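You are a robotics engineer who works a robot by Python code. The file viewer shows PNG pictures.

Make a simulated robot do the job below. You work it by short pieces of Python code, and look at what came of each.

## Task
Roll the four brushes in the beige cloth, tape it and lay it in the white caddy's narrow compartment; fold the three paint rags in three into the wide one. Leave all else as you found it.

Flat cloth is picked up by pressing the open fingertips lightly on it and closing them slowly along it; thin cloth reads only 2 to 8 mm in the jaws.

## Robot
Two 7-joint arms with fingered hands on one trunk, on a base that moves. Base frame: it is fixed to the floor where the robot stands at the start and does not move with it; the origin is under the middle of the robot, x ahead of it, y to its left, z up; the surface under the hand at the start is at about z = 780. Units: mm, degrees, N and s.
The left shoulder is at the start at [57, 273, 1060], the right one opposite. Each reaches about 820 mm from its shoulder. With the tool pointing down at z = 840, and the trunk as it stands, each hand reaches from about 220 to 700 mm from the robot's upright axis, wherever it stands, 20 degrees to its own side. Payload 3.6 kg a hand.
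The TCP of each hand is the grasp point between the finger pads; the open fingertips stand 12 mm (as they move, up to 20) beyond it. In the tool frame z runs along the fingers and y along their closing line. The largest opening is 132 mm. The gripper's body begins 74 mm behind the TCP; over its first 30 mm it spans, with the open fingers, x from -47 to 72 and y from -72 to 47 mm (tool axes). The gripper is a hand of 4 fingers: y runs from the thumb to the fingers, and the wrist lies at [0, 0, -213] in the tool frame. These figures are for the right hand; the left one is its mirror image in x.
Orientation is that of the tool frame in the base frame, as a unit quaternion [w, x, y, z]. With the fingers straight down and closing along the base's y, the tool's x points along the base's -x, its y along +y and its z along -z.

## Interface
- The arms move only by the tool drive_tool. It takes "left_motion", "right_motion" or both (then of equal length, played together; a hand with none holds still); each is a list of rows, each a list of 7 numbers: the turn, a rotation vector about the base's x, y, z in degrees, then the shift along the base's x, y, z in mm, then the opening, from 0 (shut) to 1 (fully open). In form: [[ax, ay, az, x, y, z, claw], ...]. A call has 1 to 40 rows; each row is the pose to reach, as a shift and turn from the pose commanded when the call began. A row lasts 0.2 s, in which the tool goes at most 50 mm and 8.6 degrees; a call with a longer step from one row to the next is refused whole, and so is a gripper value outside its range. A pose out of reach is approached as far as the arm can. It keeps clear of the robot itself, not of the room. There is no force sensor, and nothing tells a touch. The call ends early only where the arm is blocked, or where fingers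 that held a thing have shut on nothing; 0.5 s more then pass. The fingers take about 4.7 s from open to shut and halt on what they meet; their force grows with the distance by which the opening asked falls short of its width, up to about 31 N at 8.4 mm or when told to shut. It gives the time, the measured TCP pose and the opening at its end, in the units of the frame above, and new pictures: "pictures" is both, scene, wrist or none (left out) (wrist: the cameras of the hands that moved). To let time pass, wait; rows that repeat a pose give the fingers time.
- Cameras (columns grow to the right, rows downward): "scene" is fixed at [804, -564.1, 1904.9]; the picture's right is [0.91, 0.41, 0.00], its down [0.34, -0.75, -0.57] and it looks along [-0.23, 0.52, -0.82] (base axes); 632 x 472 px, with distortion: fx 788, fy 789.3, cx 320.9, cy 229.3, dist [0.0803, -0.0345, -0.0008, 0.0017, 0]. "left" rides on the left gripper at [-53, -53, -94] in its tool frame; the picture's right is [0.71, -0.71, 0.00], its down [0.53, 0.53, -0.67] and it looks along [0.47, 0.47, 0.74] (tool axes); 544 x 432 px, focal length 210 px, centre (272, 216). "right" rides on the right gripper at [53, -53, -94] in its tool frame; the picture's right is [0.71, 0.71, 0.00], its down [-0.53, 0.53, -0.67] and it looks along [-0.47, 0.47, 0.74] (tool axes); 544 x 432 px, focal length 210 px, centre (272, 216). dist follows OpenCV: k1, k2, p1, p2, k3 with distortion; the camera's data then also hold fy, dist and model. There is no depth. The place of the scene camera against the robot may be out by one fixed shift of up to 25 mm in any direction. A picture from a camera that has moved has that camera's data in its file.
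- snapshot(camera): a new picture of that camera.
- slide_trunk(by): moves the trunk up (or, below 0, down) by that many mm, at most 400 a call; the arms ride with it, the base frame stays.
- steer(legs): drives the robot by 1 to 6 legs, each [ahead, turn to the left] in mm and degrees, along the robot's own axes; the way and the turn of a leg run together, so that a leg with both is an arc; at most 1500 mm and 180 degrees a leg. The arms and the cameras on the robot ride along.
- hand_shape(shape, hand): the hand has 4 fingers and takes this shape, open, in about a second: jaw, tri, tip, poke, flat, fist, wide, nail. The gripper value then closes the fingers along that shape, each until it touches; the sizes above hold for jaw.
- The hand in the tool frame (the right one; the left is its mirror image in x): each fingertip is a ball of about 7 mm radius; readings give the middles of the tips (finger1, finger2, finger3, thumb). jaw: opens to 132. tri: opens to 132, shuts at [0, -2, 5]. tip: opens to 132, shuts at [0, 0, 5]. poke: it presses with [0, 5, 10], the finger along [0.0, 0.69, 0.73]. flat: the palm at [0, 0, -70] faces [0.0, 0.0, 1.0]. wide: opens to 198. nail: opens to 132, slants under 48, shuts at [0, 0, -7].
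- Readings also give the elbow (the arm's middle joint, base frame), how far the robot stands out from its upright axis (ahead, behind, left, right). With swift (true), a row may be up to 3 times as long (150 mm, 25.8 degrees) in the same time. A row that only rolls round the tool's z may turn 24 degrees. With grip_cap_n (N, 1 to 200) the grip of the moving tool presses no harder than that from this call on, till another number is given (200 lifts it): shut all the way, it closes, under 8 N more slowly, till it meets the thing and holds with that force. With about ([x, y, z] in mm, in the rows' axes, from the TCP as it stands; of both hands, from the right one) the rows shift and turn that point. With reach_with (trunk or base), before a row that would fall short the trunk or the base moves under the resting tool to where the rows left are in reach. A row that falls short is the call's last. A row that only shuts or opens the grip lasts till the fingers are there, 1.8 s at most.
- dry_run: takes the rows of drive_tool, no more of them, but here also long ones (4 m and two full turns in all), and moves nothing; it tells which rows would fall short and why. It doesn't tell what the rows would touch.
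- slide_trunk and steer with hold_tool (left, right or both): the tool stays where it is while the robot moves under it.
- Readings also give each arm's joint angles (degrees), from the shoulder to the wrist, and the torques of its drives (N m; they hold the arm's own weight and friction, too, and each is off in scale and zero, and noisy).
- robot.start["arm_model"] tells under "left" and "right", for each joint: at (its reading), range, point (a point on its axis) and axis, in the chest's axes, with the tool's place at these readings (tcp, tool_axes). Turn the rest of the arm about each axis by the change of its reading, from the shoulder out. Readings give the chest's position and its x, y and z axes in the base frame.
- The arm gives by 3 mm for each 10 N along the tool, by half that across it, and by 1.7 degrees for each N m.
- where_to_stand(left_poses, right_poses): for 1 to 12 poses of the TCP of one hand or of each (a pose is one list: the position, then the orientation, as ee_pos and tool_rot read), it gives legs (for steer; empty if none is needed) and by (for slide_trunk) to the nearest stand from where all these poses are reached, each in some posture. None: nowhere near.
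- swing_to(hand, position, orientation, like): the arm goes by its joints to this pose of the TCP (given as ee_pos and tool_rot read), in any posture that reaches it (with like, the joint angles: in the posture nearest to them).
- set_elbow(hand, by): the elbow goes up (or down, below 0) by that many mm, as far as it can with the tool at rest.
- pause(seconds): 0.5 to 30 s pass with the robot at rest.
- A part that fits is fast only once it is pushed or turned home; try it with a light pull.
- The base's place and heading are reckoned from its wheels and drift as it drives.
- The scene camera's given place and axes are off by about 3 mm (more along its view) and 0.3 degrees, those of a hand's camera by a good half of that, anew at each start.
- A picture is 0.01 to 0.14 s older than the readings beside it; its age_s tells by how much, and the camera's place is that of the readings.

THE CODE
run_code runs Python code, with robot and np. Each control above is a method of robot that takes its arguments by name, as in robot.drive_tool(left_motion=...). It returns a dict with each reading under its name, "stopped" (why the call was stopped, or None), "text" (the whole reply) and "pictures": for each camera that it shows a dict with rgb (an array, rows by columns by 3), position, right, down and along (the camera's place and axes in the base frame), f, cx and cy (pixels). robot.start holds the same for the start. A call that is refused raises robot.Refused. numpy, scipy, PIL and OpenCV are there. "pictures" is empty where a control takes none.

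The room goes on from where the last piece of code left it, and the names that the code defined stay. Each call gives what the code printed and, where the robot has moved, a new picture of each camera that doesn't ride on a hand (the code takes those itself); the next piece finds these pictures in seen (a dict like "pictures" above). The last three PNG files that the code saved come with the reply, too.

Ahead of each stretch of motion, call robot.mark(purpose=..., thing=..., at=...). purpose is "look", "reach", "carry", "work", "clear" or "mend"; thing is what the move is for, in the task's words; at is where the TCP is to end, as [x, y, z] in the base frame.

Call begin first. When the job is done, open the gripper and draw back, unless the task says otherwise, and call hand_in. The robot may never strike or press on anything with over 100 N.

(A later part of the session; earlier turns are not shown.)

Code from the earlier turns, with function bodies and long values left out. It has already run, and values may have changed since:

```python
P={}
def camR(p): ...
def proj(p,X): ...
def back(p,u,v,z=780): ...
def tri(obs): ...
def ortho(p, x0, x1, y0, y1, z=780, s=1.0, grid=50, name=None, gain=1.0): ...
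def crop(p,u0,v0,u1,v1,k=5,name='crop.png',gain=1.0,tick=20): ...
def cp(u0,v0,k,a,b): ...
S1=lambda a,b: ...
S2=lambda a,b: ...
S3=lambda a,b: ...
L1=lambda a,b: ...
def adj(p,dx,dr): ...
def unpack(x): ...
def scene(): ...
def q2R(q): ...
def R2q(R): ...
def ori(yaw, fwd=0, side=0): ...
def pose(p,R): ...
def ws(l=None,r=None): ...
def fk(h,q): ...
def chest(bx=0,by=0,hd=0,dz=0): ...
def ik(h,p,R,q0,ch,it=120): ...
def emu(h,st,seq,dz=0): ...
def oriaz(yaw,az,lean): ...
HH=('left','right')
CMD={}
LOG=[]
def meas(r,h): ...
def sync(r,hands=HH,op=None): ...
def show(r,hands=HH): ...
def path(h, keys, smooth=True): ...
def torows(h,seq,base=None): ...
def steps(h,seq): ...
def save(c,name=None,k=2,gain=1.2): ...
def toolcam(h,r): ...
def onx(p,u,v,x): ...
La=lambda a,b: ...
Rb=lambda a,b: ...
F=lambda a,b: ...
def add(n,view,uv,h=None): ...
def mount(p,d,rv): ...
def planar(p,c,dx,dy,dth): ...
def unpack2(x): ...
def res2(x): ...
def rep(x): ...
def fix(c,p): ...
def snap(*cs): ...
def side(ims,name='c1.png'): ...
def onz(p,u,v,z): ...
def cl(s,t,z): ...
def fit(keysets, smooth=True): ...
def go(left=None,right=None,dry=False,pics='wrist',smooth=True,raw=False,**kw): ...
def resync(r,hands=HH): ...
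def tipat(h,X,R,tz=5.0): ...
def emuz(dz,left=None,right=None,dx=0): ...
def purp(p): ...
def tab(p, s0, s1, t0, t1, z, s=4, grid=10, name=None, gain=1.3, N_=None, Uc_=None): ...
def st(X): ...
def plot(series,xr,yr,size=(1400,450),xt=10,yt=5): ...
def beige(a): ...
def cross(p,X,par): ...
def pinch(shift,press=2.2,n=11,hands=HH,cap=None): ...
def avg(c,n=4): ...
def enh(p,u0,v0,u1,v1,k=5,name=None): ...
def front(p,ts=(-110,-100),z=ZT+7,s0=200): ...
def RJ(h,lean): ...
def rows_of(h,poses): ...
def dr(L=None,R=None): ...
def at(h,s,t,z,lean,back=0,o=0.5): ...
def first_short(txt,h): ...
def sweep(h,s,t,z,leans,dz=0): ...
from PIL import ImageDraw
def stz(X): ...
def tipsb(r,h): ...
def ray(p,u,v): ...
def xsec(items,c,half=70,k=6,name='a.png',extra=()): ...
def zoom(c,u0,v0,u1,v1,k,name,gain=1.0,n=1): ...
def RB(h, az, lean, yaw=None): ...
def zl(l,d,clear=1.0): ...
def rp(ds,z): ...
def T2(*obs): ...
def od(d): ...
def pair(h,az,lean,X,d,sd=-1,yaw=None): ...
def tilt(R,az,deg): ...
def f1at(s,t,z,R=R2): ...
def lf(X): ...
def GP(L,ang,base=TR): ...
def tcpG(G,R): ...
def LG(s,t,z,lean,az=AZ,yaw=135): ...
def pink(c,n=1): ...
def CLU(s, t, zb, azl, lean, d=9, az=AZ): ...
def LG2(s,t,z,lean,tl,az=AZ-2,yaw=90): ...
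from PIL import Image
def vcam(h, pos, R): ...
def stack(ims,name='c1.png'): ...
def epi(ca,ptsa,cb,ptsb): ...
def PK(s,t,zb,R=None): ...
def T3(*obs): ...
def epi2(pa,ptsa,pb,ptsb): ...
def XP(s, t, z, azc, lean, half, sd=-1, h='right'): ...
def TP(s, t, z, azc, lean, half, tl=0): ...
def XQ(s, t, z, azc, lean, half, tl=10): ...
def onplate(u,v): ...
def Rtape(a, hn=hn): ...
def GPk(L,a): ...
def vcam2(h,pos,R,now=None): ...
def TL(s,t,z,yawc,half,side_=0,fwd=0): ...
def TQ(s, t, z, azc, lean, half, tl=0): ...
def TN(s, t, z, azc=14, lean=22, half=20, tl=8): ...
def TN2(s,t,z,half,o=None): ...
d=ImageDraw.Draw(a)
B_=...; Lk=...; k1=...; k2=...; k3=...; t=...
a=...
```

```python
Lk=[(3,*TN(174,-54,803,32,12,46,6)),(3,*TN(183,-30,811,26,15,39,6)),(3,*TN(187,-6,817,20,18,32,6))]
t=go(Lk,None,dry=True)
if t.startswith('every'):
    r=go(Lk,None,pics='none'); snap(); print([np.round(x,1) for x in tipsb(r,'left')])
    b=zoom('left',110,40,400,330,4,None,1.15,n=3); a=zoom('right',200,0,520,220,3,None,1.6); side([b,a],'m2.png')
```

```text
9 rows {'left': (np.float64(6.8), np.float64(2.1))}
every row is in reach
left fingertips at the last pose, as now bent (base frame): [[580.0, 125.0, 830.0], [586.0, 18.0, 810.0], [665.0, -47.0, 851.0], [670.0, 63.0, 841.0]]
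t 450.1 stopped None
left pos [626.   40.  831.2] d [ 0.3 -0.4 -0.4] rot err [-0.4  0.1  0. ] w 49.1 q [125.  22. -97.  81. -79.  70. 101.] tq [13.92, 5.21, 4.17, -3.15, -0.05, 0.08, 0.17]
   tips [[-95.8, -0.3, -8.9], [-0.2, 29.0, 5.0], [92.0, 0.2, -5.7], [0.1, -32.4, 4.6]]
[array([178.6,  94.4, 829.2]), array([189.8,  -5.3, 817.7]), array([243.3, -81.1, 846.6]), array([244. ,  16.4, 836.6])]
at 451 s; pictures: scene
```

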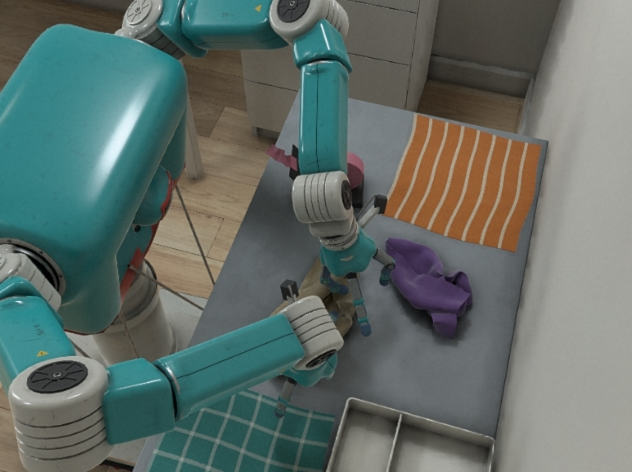

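View /workdir/runs/start0/m2.png

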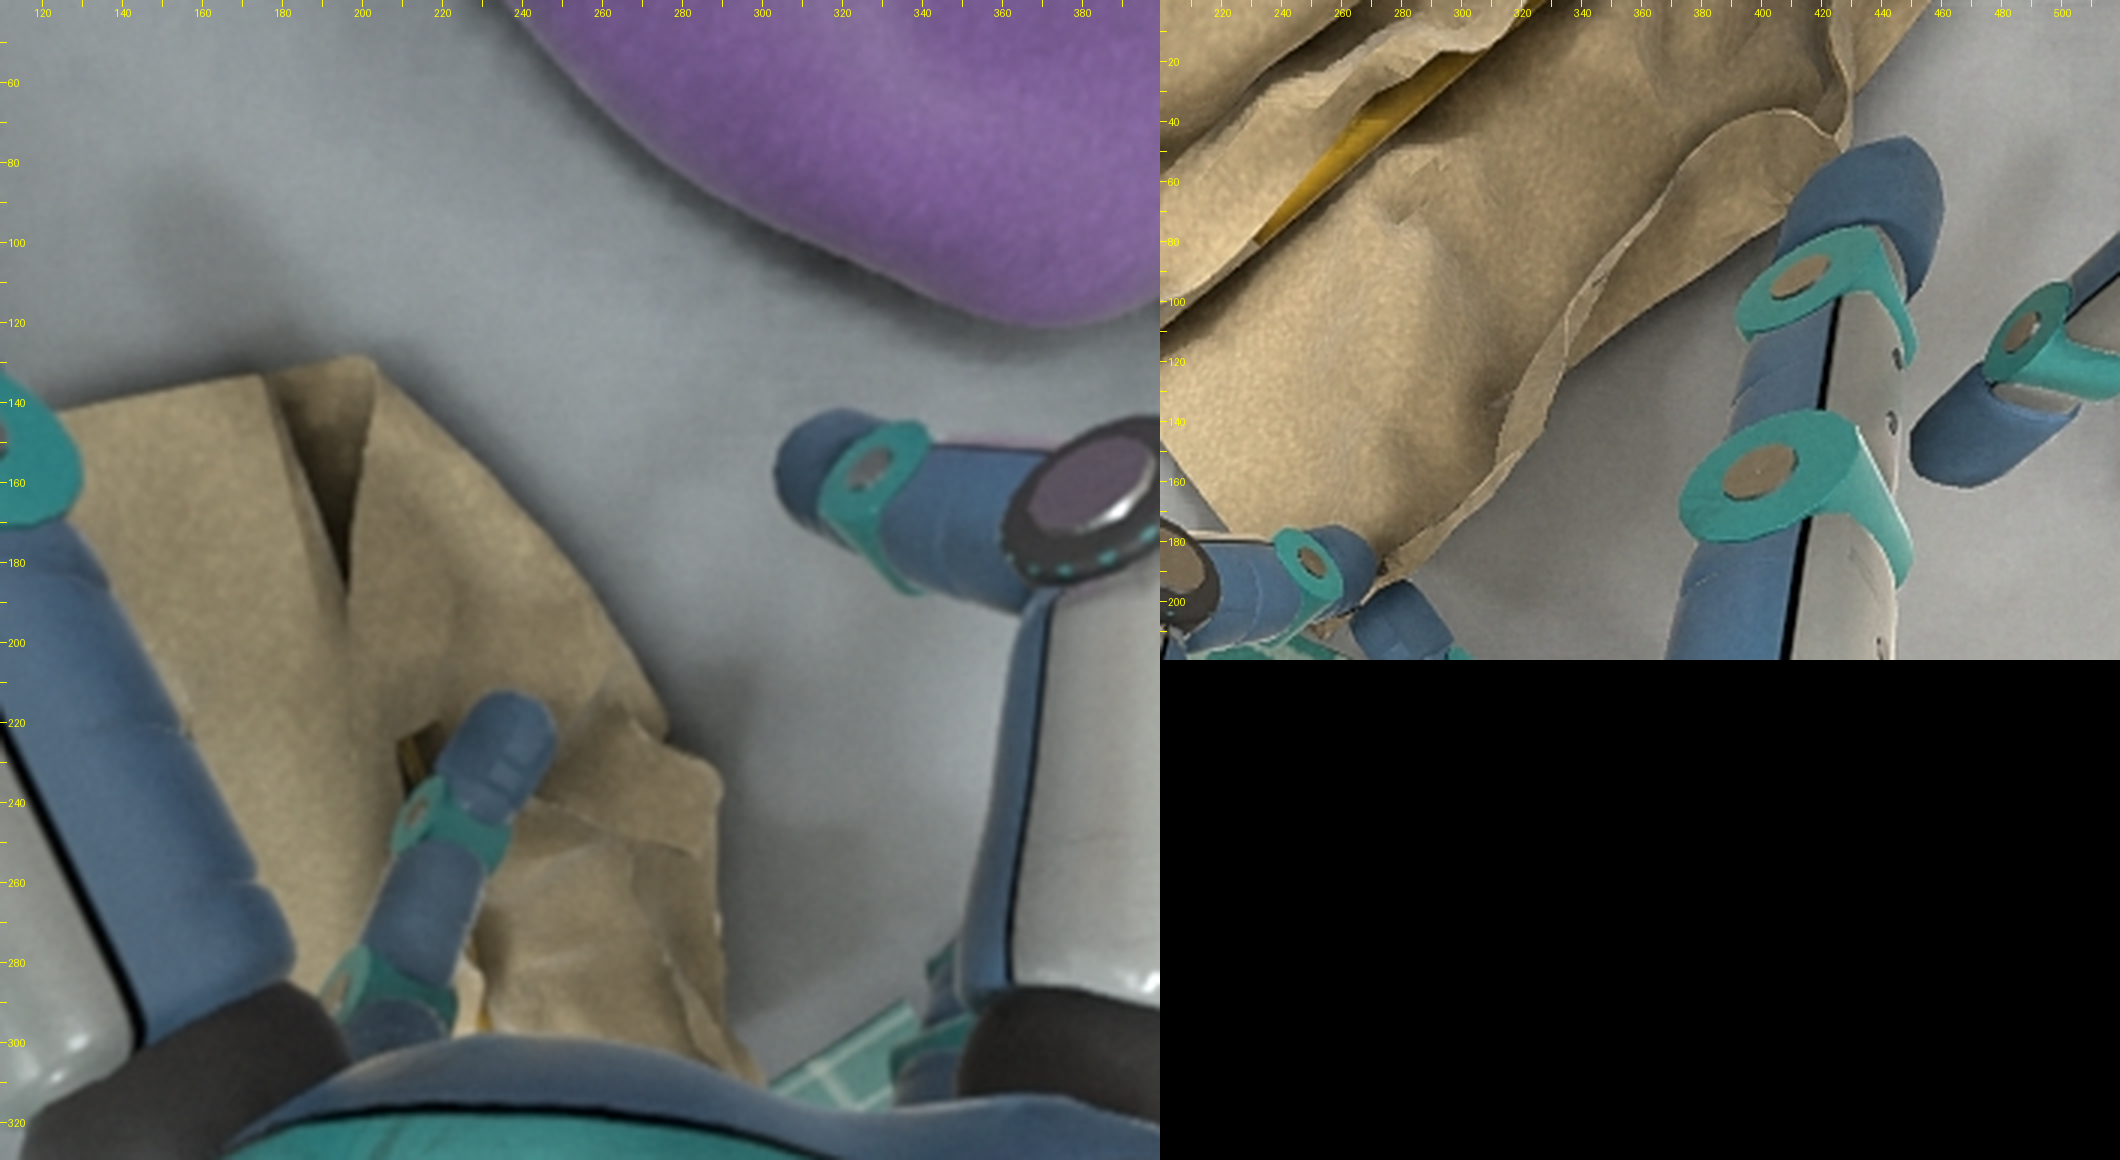

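View /workdir/runs/start0/m2.png

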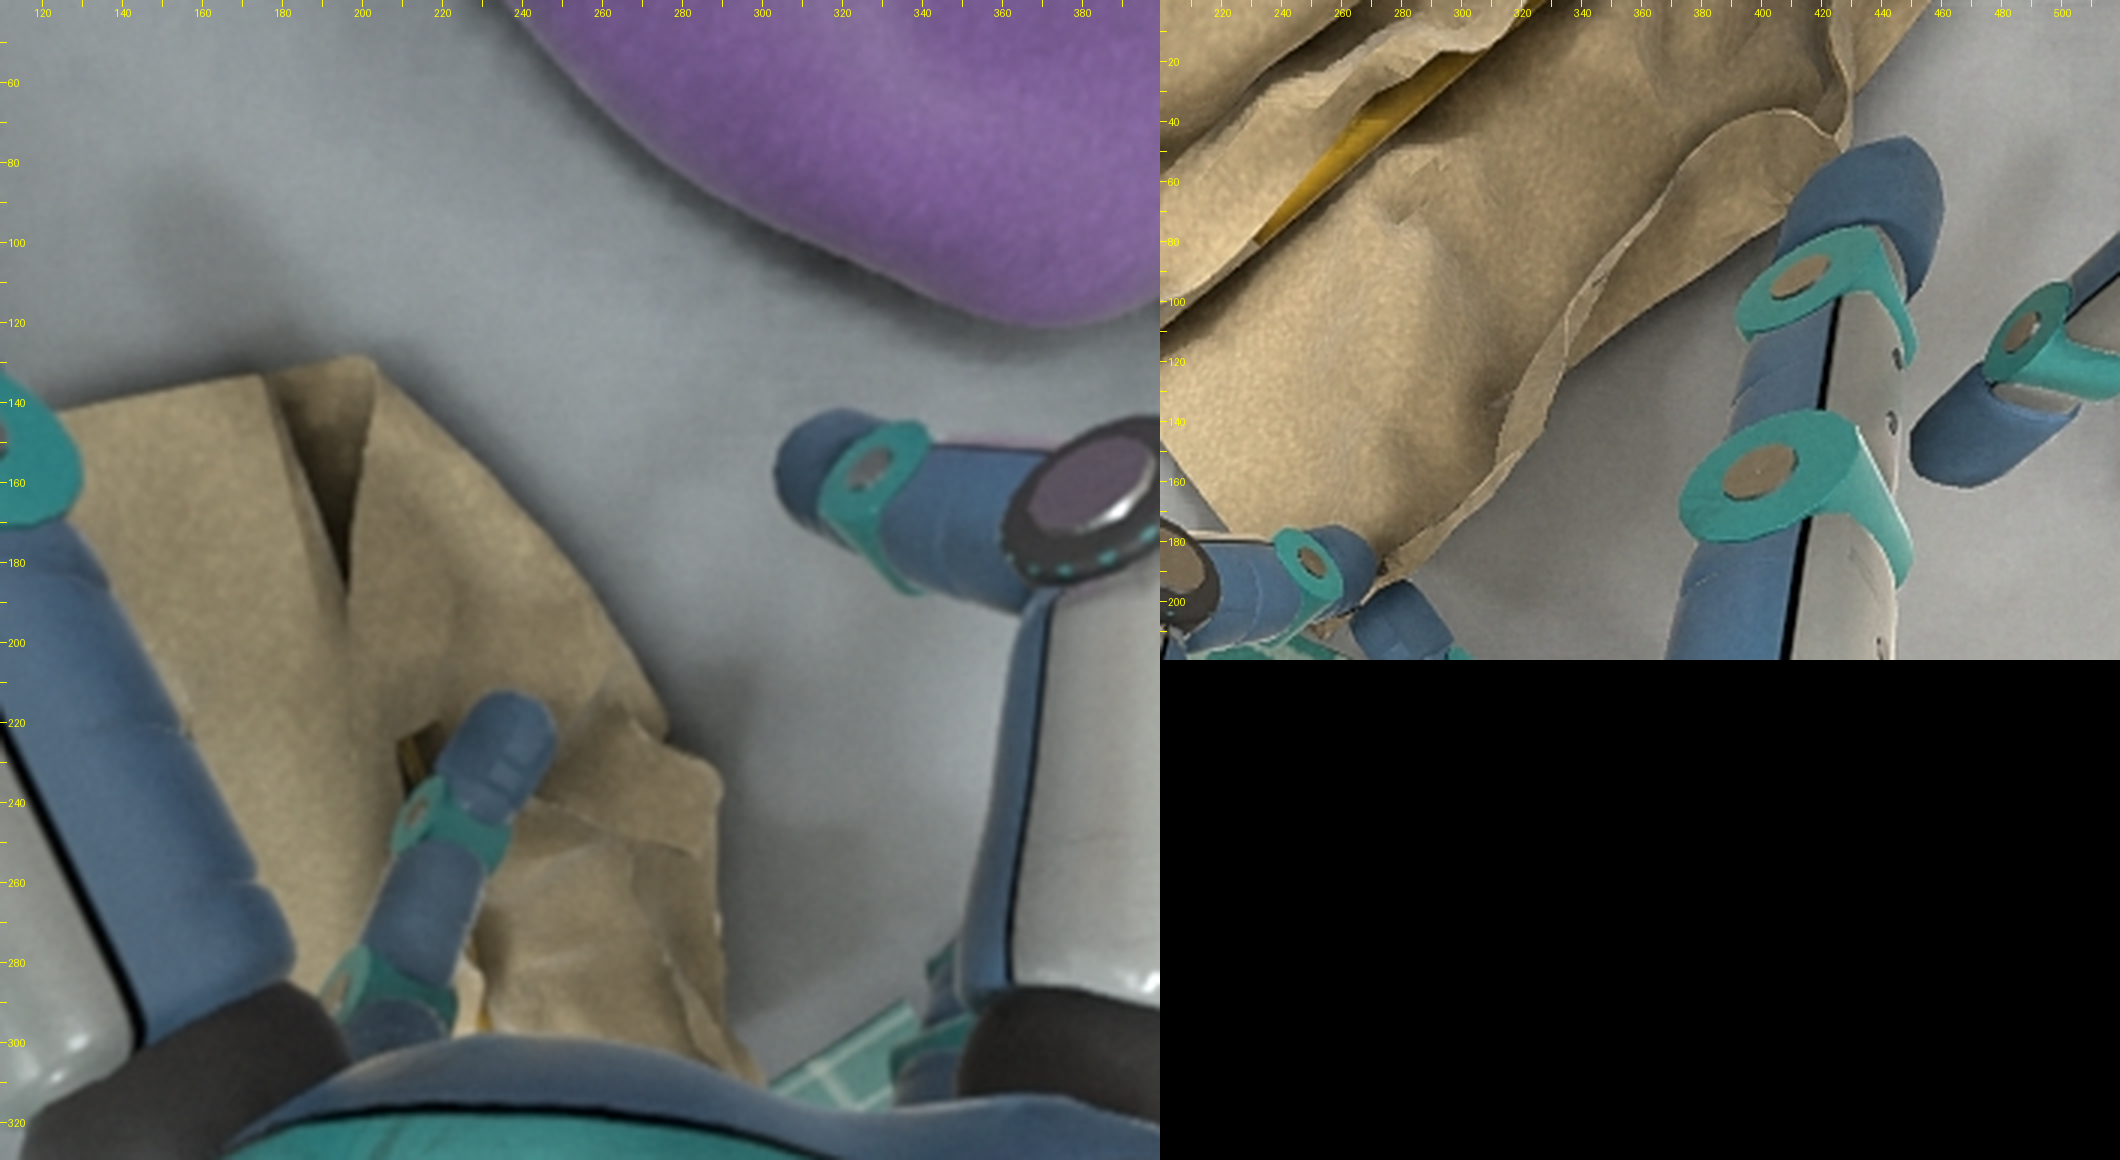

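```python
import inspect
snap()
a=Image.fromarray(P['scene']['rgb']).resize((1264,944),Image.LANCZOS); a.save('sc.png')
side([zoom('left',0,0,544,432,2,None,1.2,3),zoom('right',0,0,544,432,2,None,1.1,3)],'w.png')
side([tab(P['left'],60,280,-120,100,792,4,10,None,1.4),tab(P['right'],60,280,-200,40,792,4,10,None,1.2)],'t.png')
for h in HH: print(h,stz(P[h]['position']).round())
```

```text
left [212.  73. 930.]
right [ 142. -123.  954.]
at 454 s; pictures: sc.png, t.png
```

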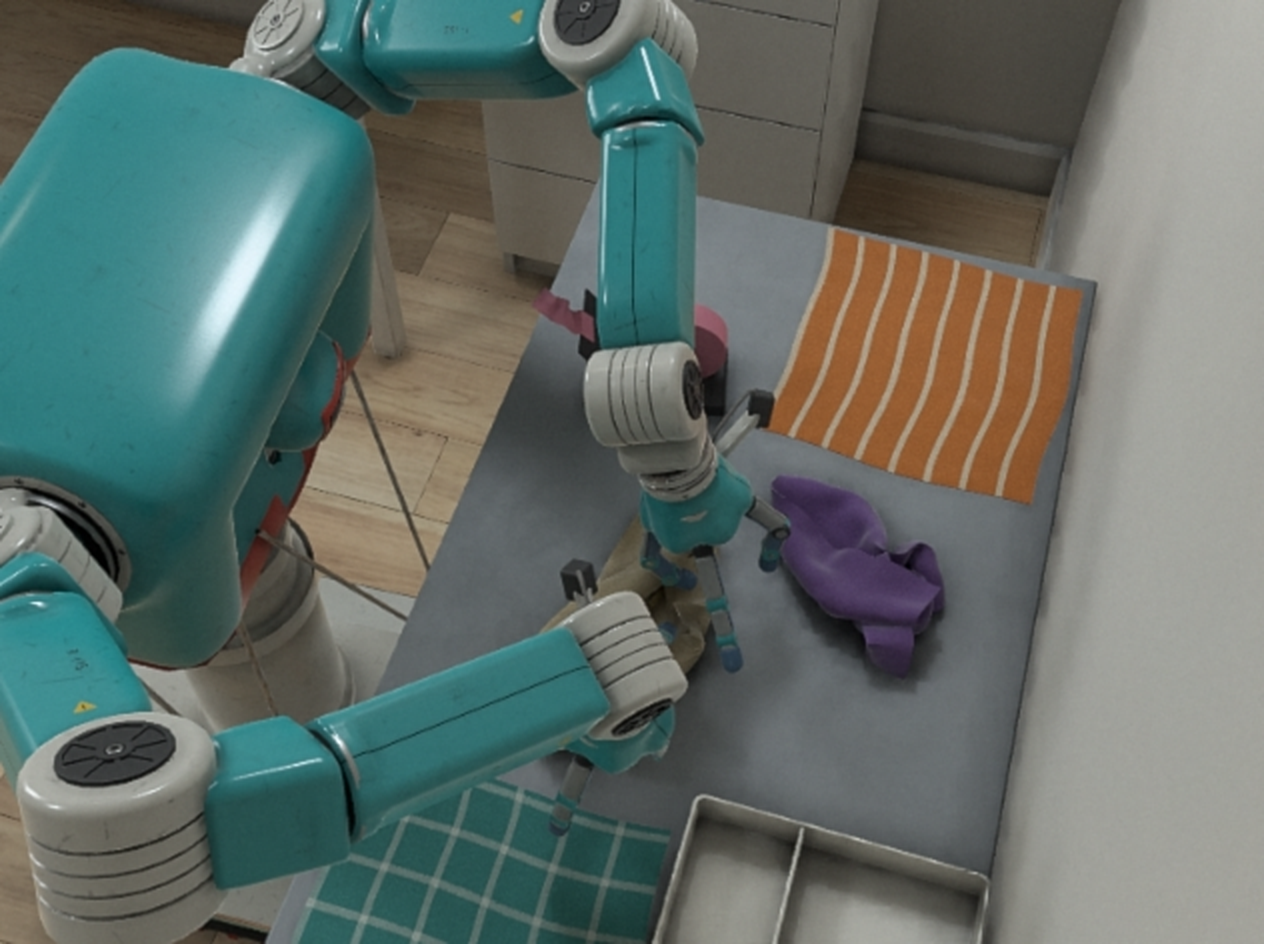

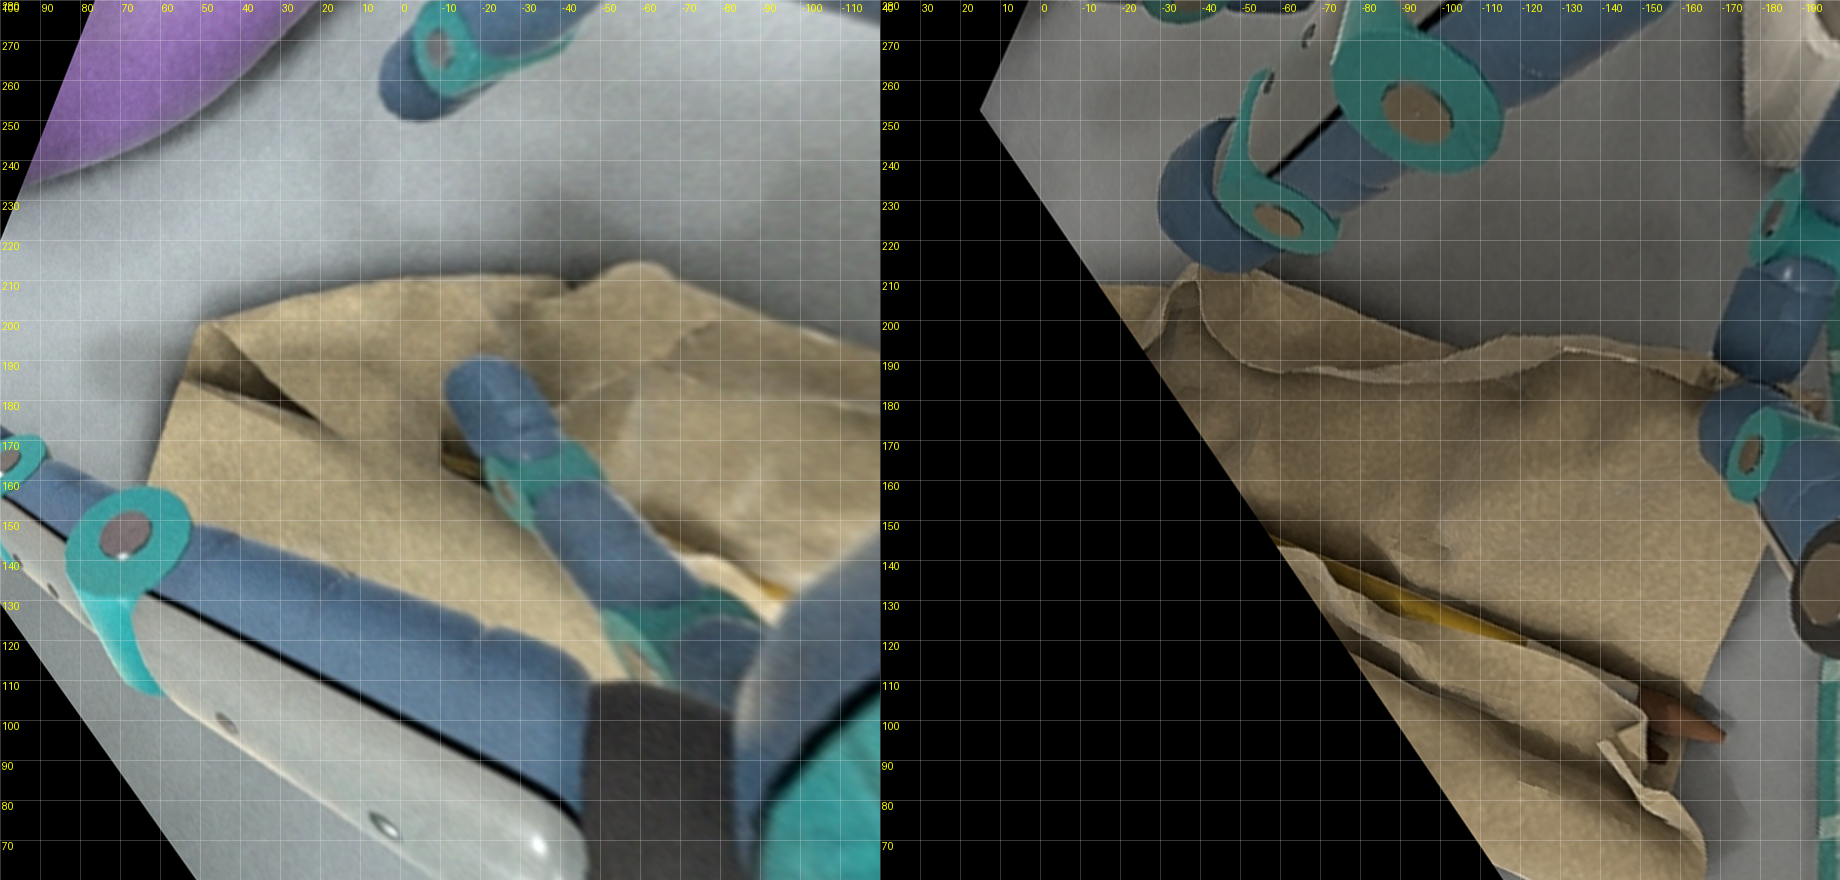

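View /workdir/runs/start0/w.png

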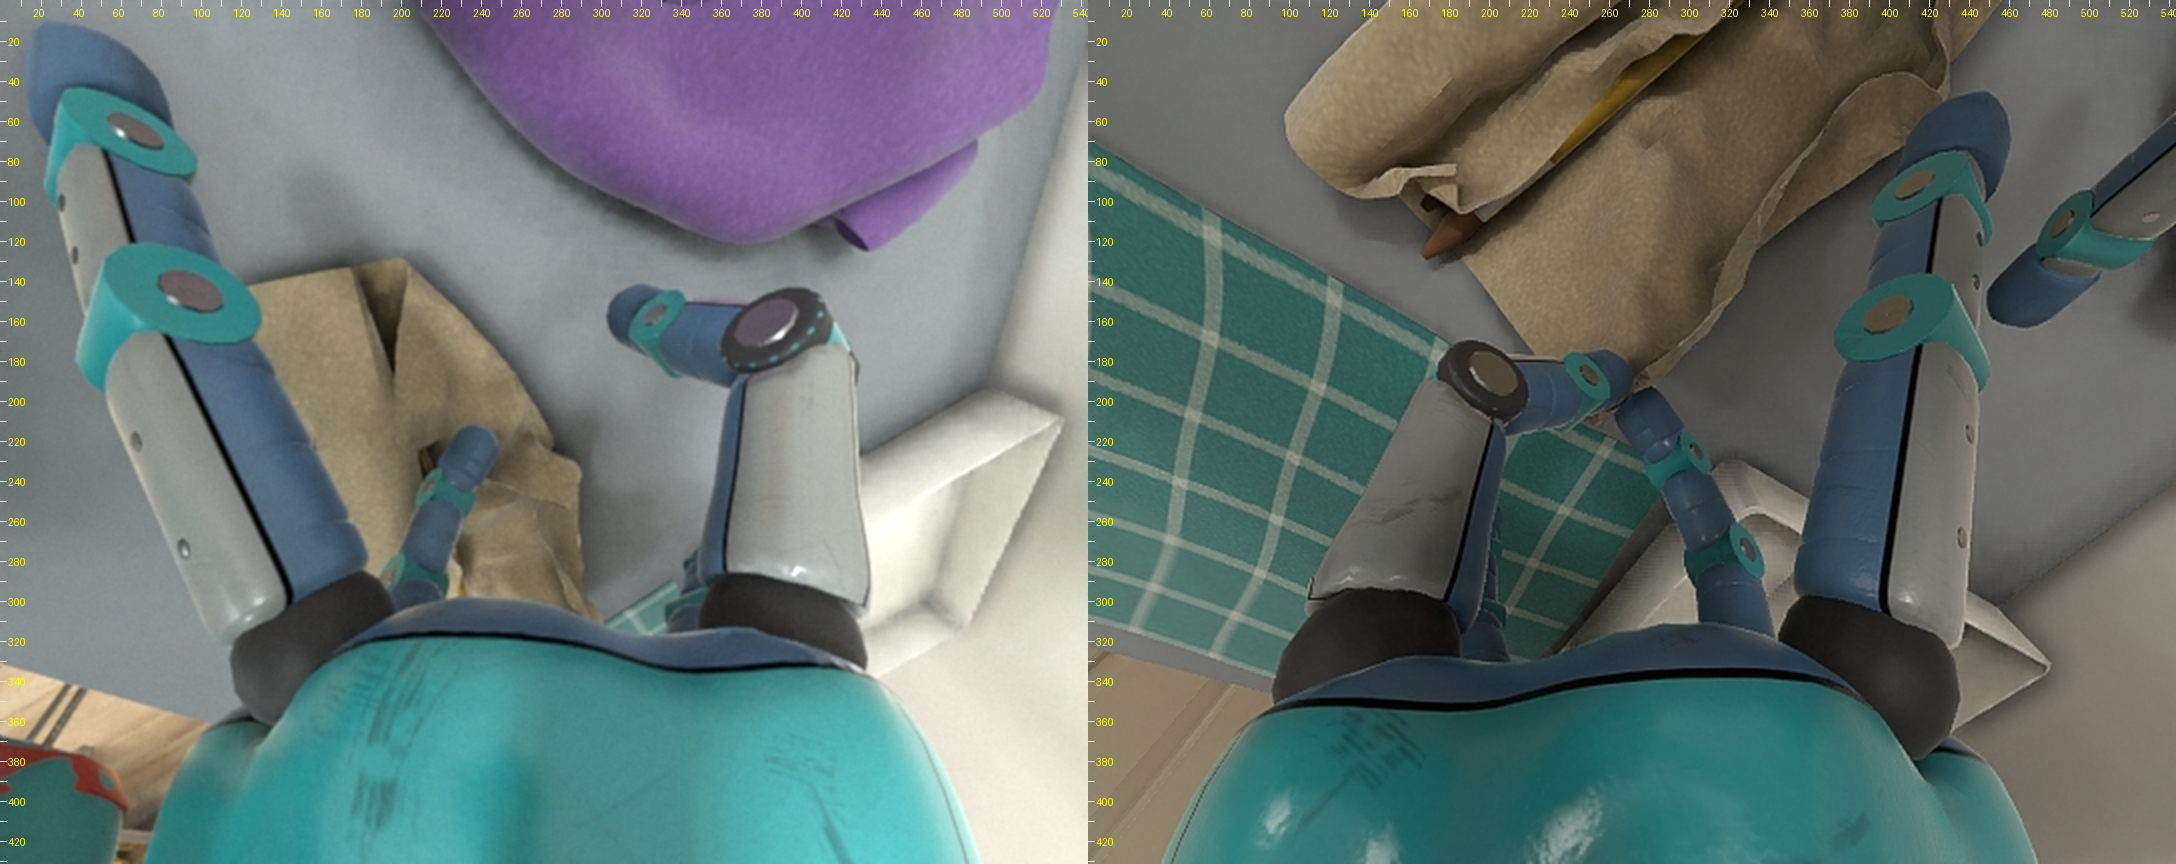

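```python
a=zoom('left',170,170,310,310,7,None,1.6,6); b=zoom('right',320,0,460,140,7,None,1.5,6)
side([a,b],'w.png')
zoom('scene',290,250,380,350,9,'sc.png',1.6,6)
r=LOG[-1]
print([np.round(x) for x in tipsb(r,'left')]); print([np.round(x) for x in tipsb(r,'right')])
print(r['text'])
```

```text
[array([179.,  94., 829.]), array([190.,  -5., 818.]), array([243., -81., 847.]), array([244.,  16., 837.])]
[array([190., -79., 862.]), array([ 178., -160.,  844.]), array([ 157., -231.,  826.]), array([ 166., -157.,  844.])]
t: 450.1
left_ee_pos: [626.0, 40.0, 831.2]
left_tool_rot: [-0.102, 0.843, -0.512, 0.127]
left_width: 49.1
left_shape: tip
left_fingertips: [[-95.8, -0.3, -8.9], [-0.2, 29.0, 5.0], [92.0, 0.2, -5.7], [0.1, -32.4, 4.6]]
left_joint angles: [125.4, 22.2, -96.6, 81.4, -78.8, 69.7, 101.0]
left_joint torques: [13.92, 5.21, 4.17, -3.15, -0.05, 0.08, 0.17]
left_elbow: [426.0, 279.9, 1102.0]
right_ee_pos: [603.4, -127.4, 845.6]
right_tool_rot: [-0.123, 0.73, 0.672, 0.029]
right_width: 8.6
right_shape: tip
right_fingertips: [[82.9, 0.0, 0.8], [0.0, 5.0, 1.1], [-75.7, 0.4, 3.6], [-0.1, -6.6, 2.5]]
right_joint angles: [129.7, 68.6, -116.6, 104.9, 133.0, -64.4, 57.4]
right_joint torques: [14.13, 0.58, 3.27, -2.17, 0.13, 0.03, 0.06]
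right_elbow: [460.1, -395.0, 1134.9]
left joints allow a turn about the tool's z of: [270.0, -70.0]
trunk travel left (down, up): [-226.0, 450.0]
robot x, y, heading: [116.0, 1.5, 9.7]
stands out: [560.0, 250.0, 340.0, 530.0]
chest position: [146.5, 10.5, 949.2]
chest axes: [[0.9728, 0.1666, -0.1611], [-0.1688, 0.9857, 0.0001], [0.1588, 0.0271, 0.9869]]
at 454 s; pictures: w.png, sc.png
```

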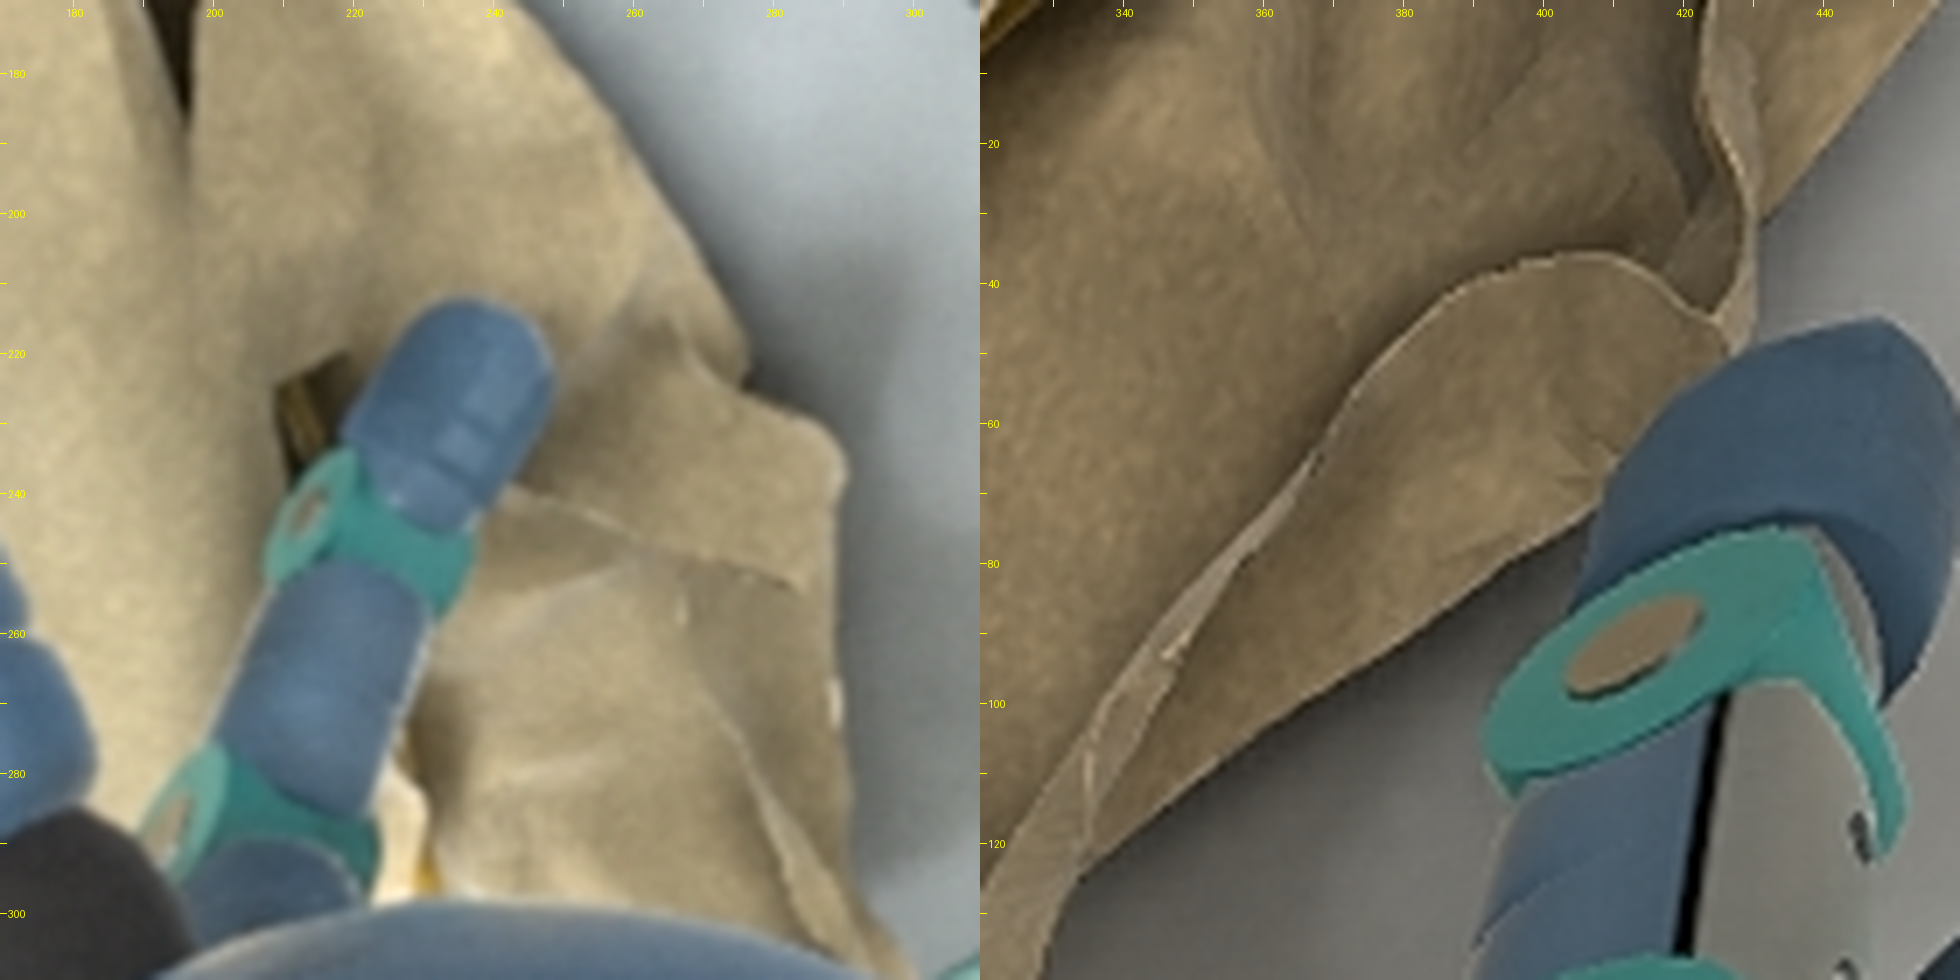

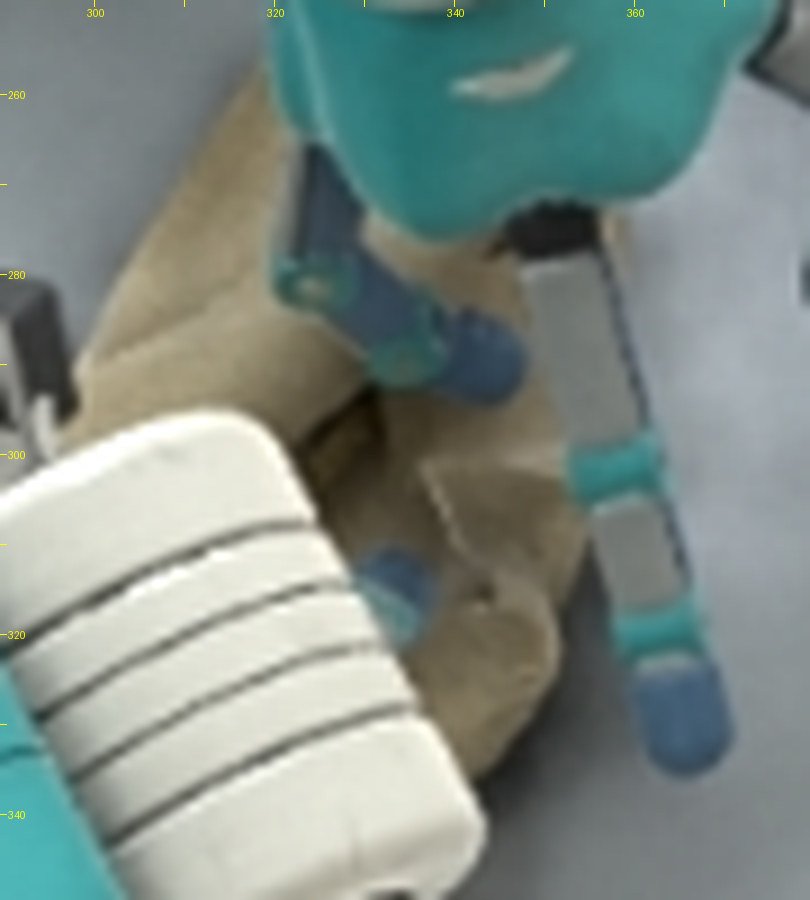

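```python
T2(('left',283,253),('right',424,45))
T2(('left',283,253),('scene',344.5,316),('right',424,45))
print('scene peak'); epi('scene',[(336.5,301),(339,307),(342,312)],'left',[(225,232),(243,239),(260,247),(283,253)])
print('right hem'); epi('right',[(428,40),(429,30),(424,15),(424,2)],'left',[(225,232),(243,239),(260,247),(283,253)])
print('right hem2'); epi('right',[(405,36),(385,42),(370,60),(350,85),(335,105)],'left',[(283,253),(267,250),(268,265),(275,278),(283,295),(290,305)])
T2(('left',209,224),('scene',331,293))
T2(('left',219,220),('scene',332.5,299))
print('scene tip check',proj(P['scene'],cl(190,-5,818)),proj(P['scene'],cl(243,-81,847)),proj(P['scene'],cl(190,-79,862)))
print('left tip check',proj(P['left'],cl(190,-5,818)),proj(P['left'],cl(244,16,837)))
```

```text
[201.2 -51.4 815.9] [1.1 1.1]
[201.9 -50.8 816. ] [0.8 1.3 1.6]
scene peak
(336.5, 301) [243. 239.] [182.4 -24.6 809.3] [0.1 0.1]
(339, 307) [260. 247.] [189.9 -36.1 813.6] [0. 0.]
(342, 312) [274. 251.] [197.4 -44.6 816.1] [0.1 0.1]
right hem
(428, 40) [279. 252.] [200.2 -48.7 816.1] [0.1 0.1]
(429, 30) [274. 251.] [197.4 -45.4 815.3] [0. 0.]
(424, 15) [264. 248.] [191.4 -40.9 811.5] [0.2 0.2]
(424, 2) [257. 246.] [187.9 -37.  810.1] [0.1 0.1]
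right hem2
(405, 36) [267. 250.] [191.7 -49.8 806.4] [0.1 0.1]
(385, 42) [268. 265.] [184.4 -60.3 811. ] [1.4 1.4]
(370, 60) [268. 265.] [184.  -68.  804.6] [0.3 0.3]
(350, 85) [269. 250.] [189.  -77.6 780.6] [0.1 0.1]
(335, 105) [279. 286.] [181.  -97.7 807.9] [0.1 0.1]
[167.2  -6.2 797.1] [0.8 0.8]
[172.1 -12.1 789.5] [0.2 0.2]
scene tip check [344.65333    289.28132005] [364.88063082 330.52323159] [331.59401997 315.26289352]
left tip check [240.93730505 222.86092751] [317.84024673 164.31271379]
at 454 s; pictures: none, as the robot has not moved
```

```python
def hgeo(h,pose,shape='tip'):
    p,R,o=pose; half=7+66*o; m=1 if h=='right' else -1
    def fing(hf):  # (radial, z, r)
        k=(hf-7)/66
        return [(33,-100,13),(45+22*k,-48-4*k,12),(22+52*k,-13-4*k,10),(hf,4,8)]
    ch=[]
    for sg in(1,-1): ch.append([((0,sg*a,z),r) for a,z,r in fing(half)])
    for sg in(1,-1):
        if shape=='tip':
            ch.append([((sg*a,0,z),r) for a,z,r in [(33,-100,13),(68,-56,12),(82,-24,10),((94,-7,8) if o>0.05 else (80,2,8))]])
        else: ch.append([((sg*a,0,z),r) for a,z,r in fing(half)])
    ch.append([((0,0,-118),46),((0,0,-213),44)])
    ch.append([((53*m,-53,-100),18),((25*m,-25,-150),10)])
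    X=[];Rr=[]
    for c in ch:
        for (a,ra),(b,rb) in zip(c[:-1],c[1:]):
            for f in np.linspace(0,1,7): X.append(np.array(a)*(1-f)+np.array(b)*f); Rr.append(ra*(1-f)+rb*f)
    return p+R.apply(np.array(X)),np.array(Rr)
def gap(L,R_,sl='tip',sr='tip'):
    A,a=hgeo('left',L,sl); B,b=hgeo('right',R_,sr)
    D=np.linalg.norm(A[:,None]-B[None],axis=-1)-a[:,None]-b[None]
    i,j=np.unravel_index(D.argmin(),D.shape); return round(float(D[i,j]),1),stz(A[i]).round(),stz(B[j]).round()
def gaps(Lk,Rk,sl='tip',sr='tip'):
    S=fit({h:k for h,k in(('left',Lk),('right',Rk)) if k},True)
    n=max(len(s) for s in S.values())
    for h in HH: S[h]=list(S.get(h,[tuple(CMD[h])])); S[h]+= [S[h][-1]]*(n-len(S[h]))
    print([gap(l,r,sl,sr)[0] for l,r in zip(S['left'],S['right'])])
print(gap(CMD['left'],CMD['right']))
RA=TP(184,-184,836,25,-5,7,6)
for L in [TN(168,-42,826,20,15,28,6),TN(170,-42,795,20,15,28,6),TN(194,-33,795,20,15,28,6),TN(198,-32,799,20,15,7,6)]:
    print(gap(L,RA))
Lk=[(3,*TN(186,-8,830,20,17,31,6)),(5,*TN(168,-40,826,20,15,28,6))]; Rk=[(6,RA[0],RA[1],0.0)]
gaps(Lk,Rk); go(Lk,Rk,dry=True)
X,rr=hgeo('right',RA); Y=np.array([stz(x) for x in X]); print(Y[(Y[:,2]-rr<828)].round())
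```

```text
(17.1, array([219., -59., 892.]), array([191., -86., 885.]))
(23.9, array([199., -95., 899.]), array([ 161., -124.,  899.]))
(26.2, array([193., -84., 881.]), array([ 156., -117.,  883.]))
(48.4, array([185., -22., 920.]), array([ 158., -119.,  888.]))
(34.9, array([202., -82., 879.]), array([ 156., -117.,  883.]))
[24.3, 31.8, 38.3, 43.2, 45.4, 45.2, 35.8, 25.2]
8 rows {'left': (np.float64(11.8), np.float64(0.4)), 'right': (np.float64(4.7), np.float64(6.2))}
every row is in reach
left fingertips at the last pose, as now bent (base frame): [[563.0, 88.0, 836.0], [583.0, -11.0, 825.0], [647.0, -80.0, 853.0], [637.0, 17.0, 841.0]]
right fingertips at the last pose, as now bent (base frame): [[575.0, -81.0, 849.0], [622.0, -148.0, 839.0], [657.0, -215.0, 830.0], [612.0, -155.0, 839.0]]
[[ 219. -257.  835.]
 [ 218. -256.  831.]]
at 454 s; pictures: scene
```

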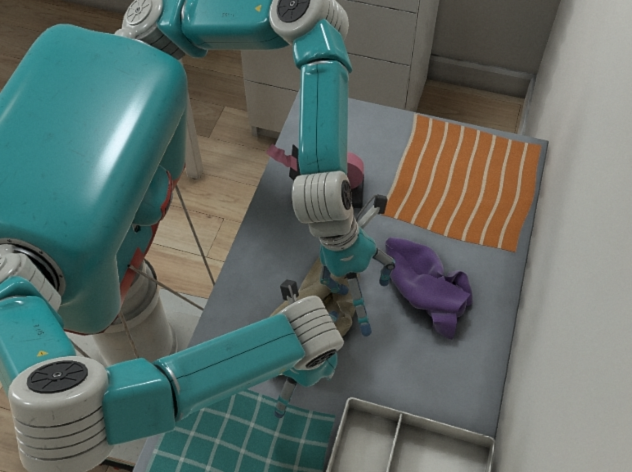

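```python
robot.mark(purpose="mend",thing="beige cloth",at=[float(x) for x in Lk[-1][1]])
PA=dict(P)
r=go(Lk,Rk)
snap()
side([zoom('left',130,110,370,330,4,None,1.5,4),zoom('right',220,0,520,220,4,None,1.3,4)],'w.png')
zoom('scene',270,250,380,360,8,'sc.png',1.6,6)
```

```text
t 456.4 stopped None
left pos [607.7   2.7 837.4] d [-0.2 -0.2 -0.6] rot err [-0.1  0.   0.1] w 43.7 q [126.  17. -94.  77. -76.  72. 101.] tq [13.82, 6.66, 4.3, -2.1, -0.13, -0.1, 0.14]
   tips [[-92.7, 0.2, -6.1], [0.3, 27.9, 5.0], [92.3, 0.2, -7.0], [0.2, -28.0, 4.6]]
right pos [ 618.4 -151.6  841.3] d [ 0.4 -0.3  0.3] rot err [-0.1  0.  -0.1] w 8.6 q [ 126.   66. -112.  100.  126.  -75.   24.] tq [15.23, 2.5, 3.13, -1.8, 0.07, -0.04, 0.04]
   tips [[82.9, 0.0, 0.8], [0.0, 5.0, 1.1], [-75.7, 0.4, 3.6], [-0.1, -6.6, 2.5]]
at 459 s; pictures: scene, sc.png
```

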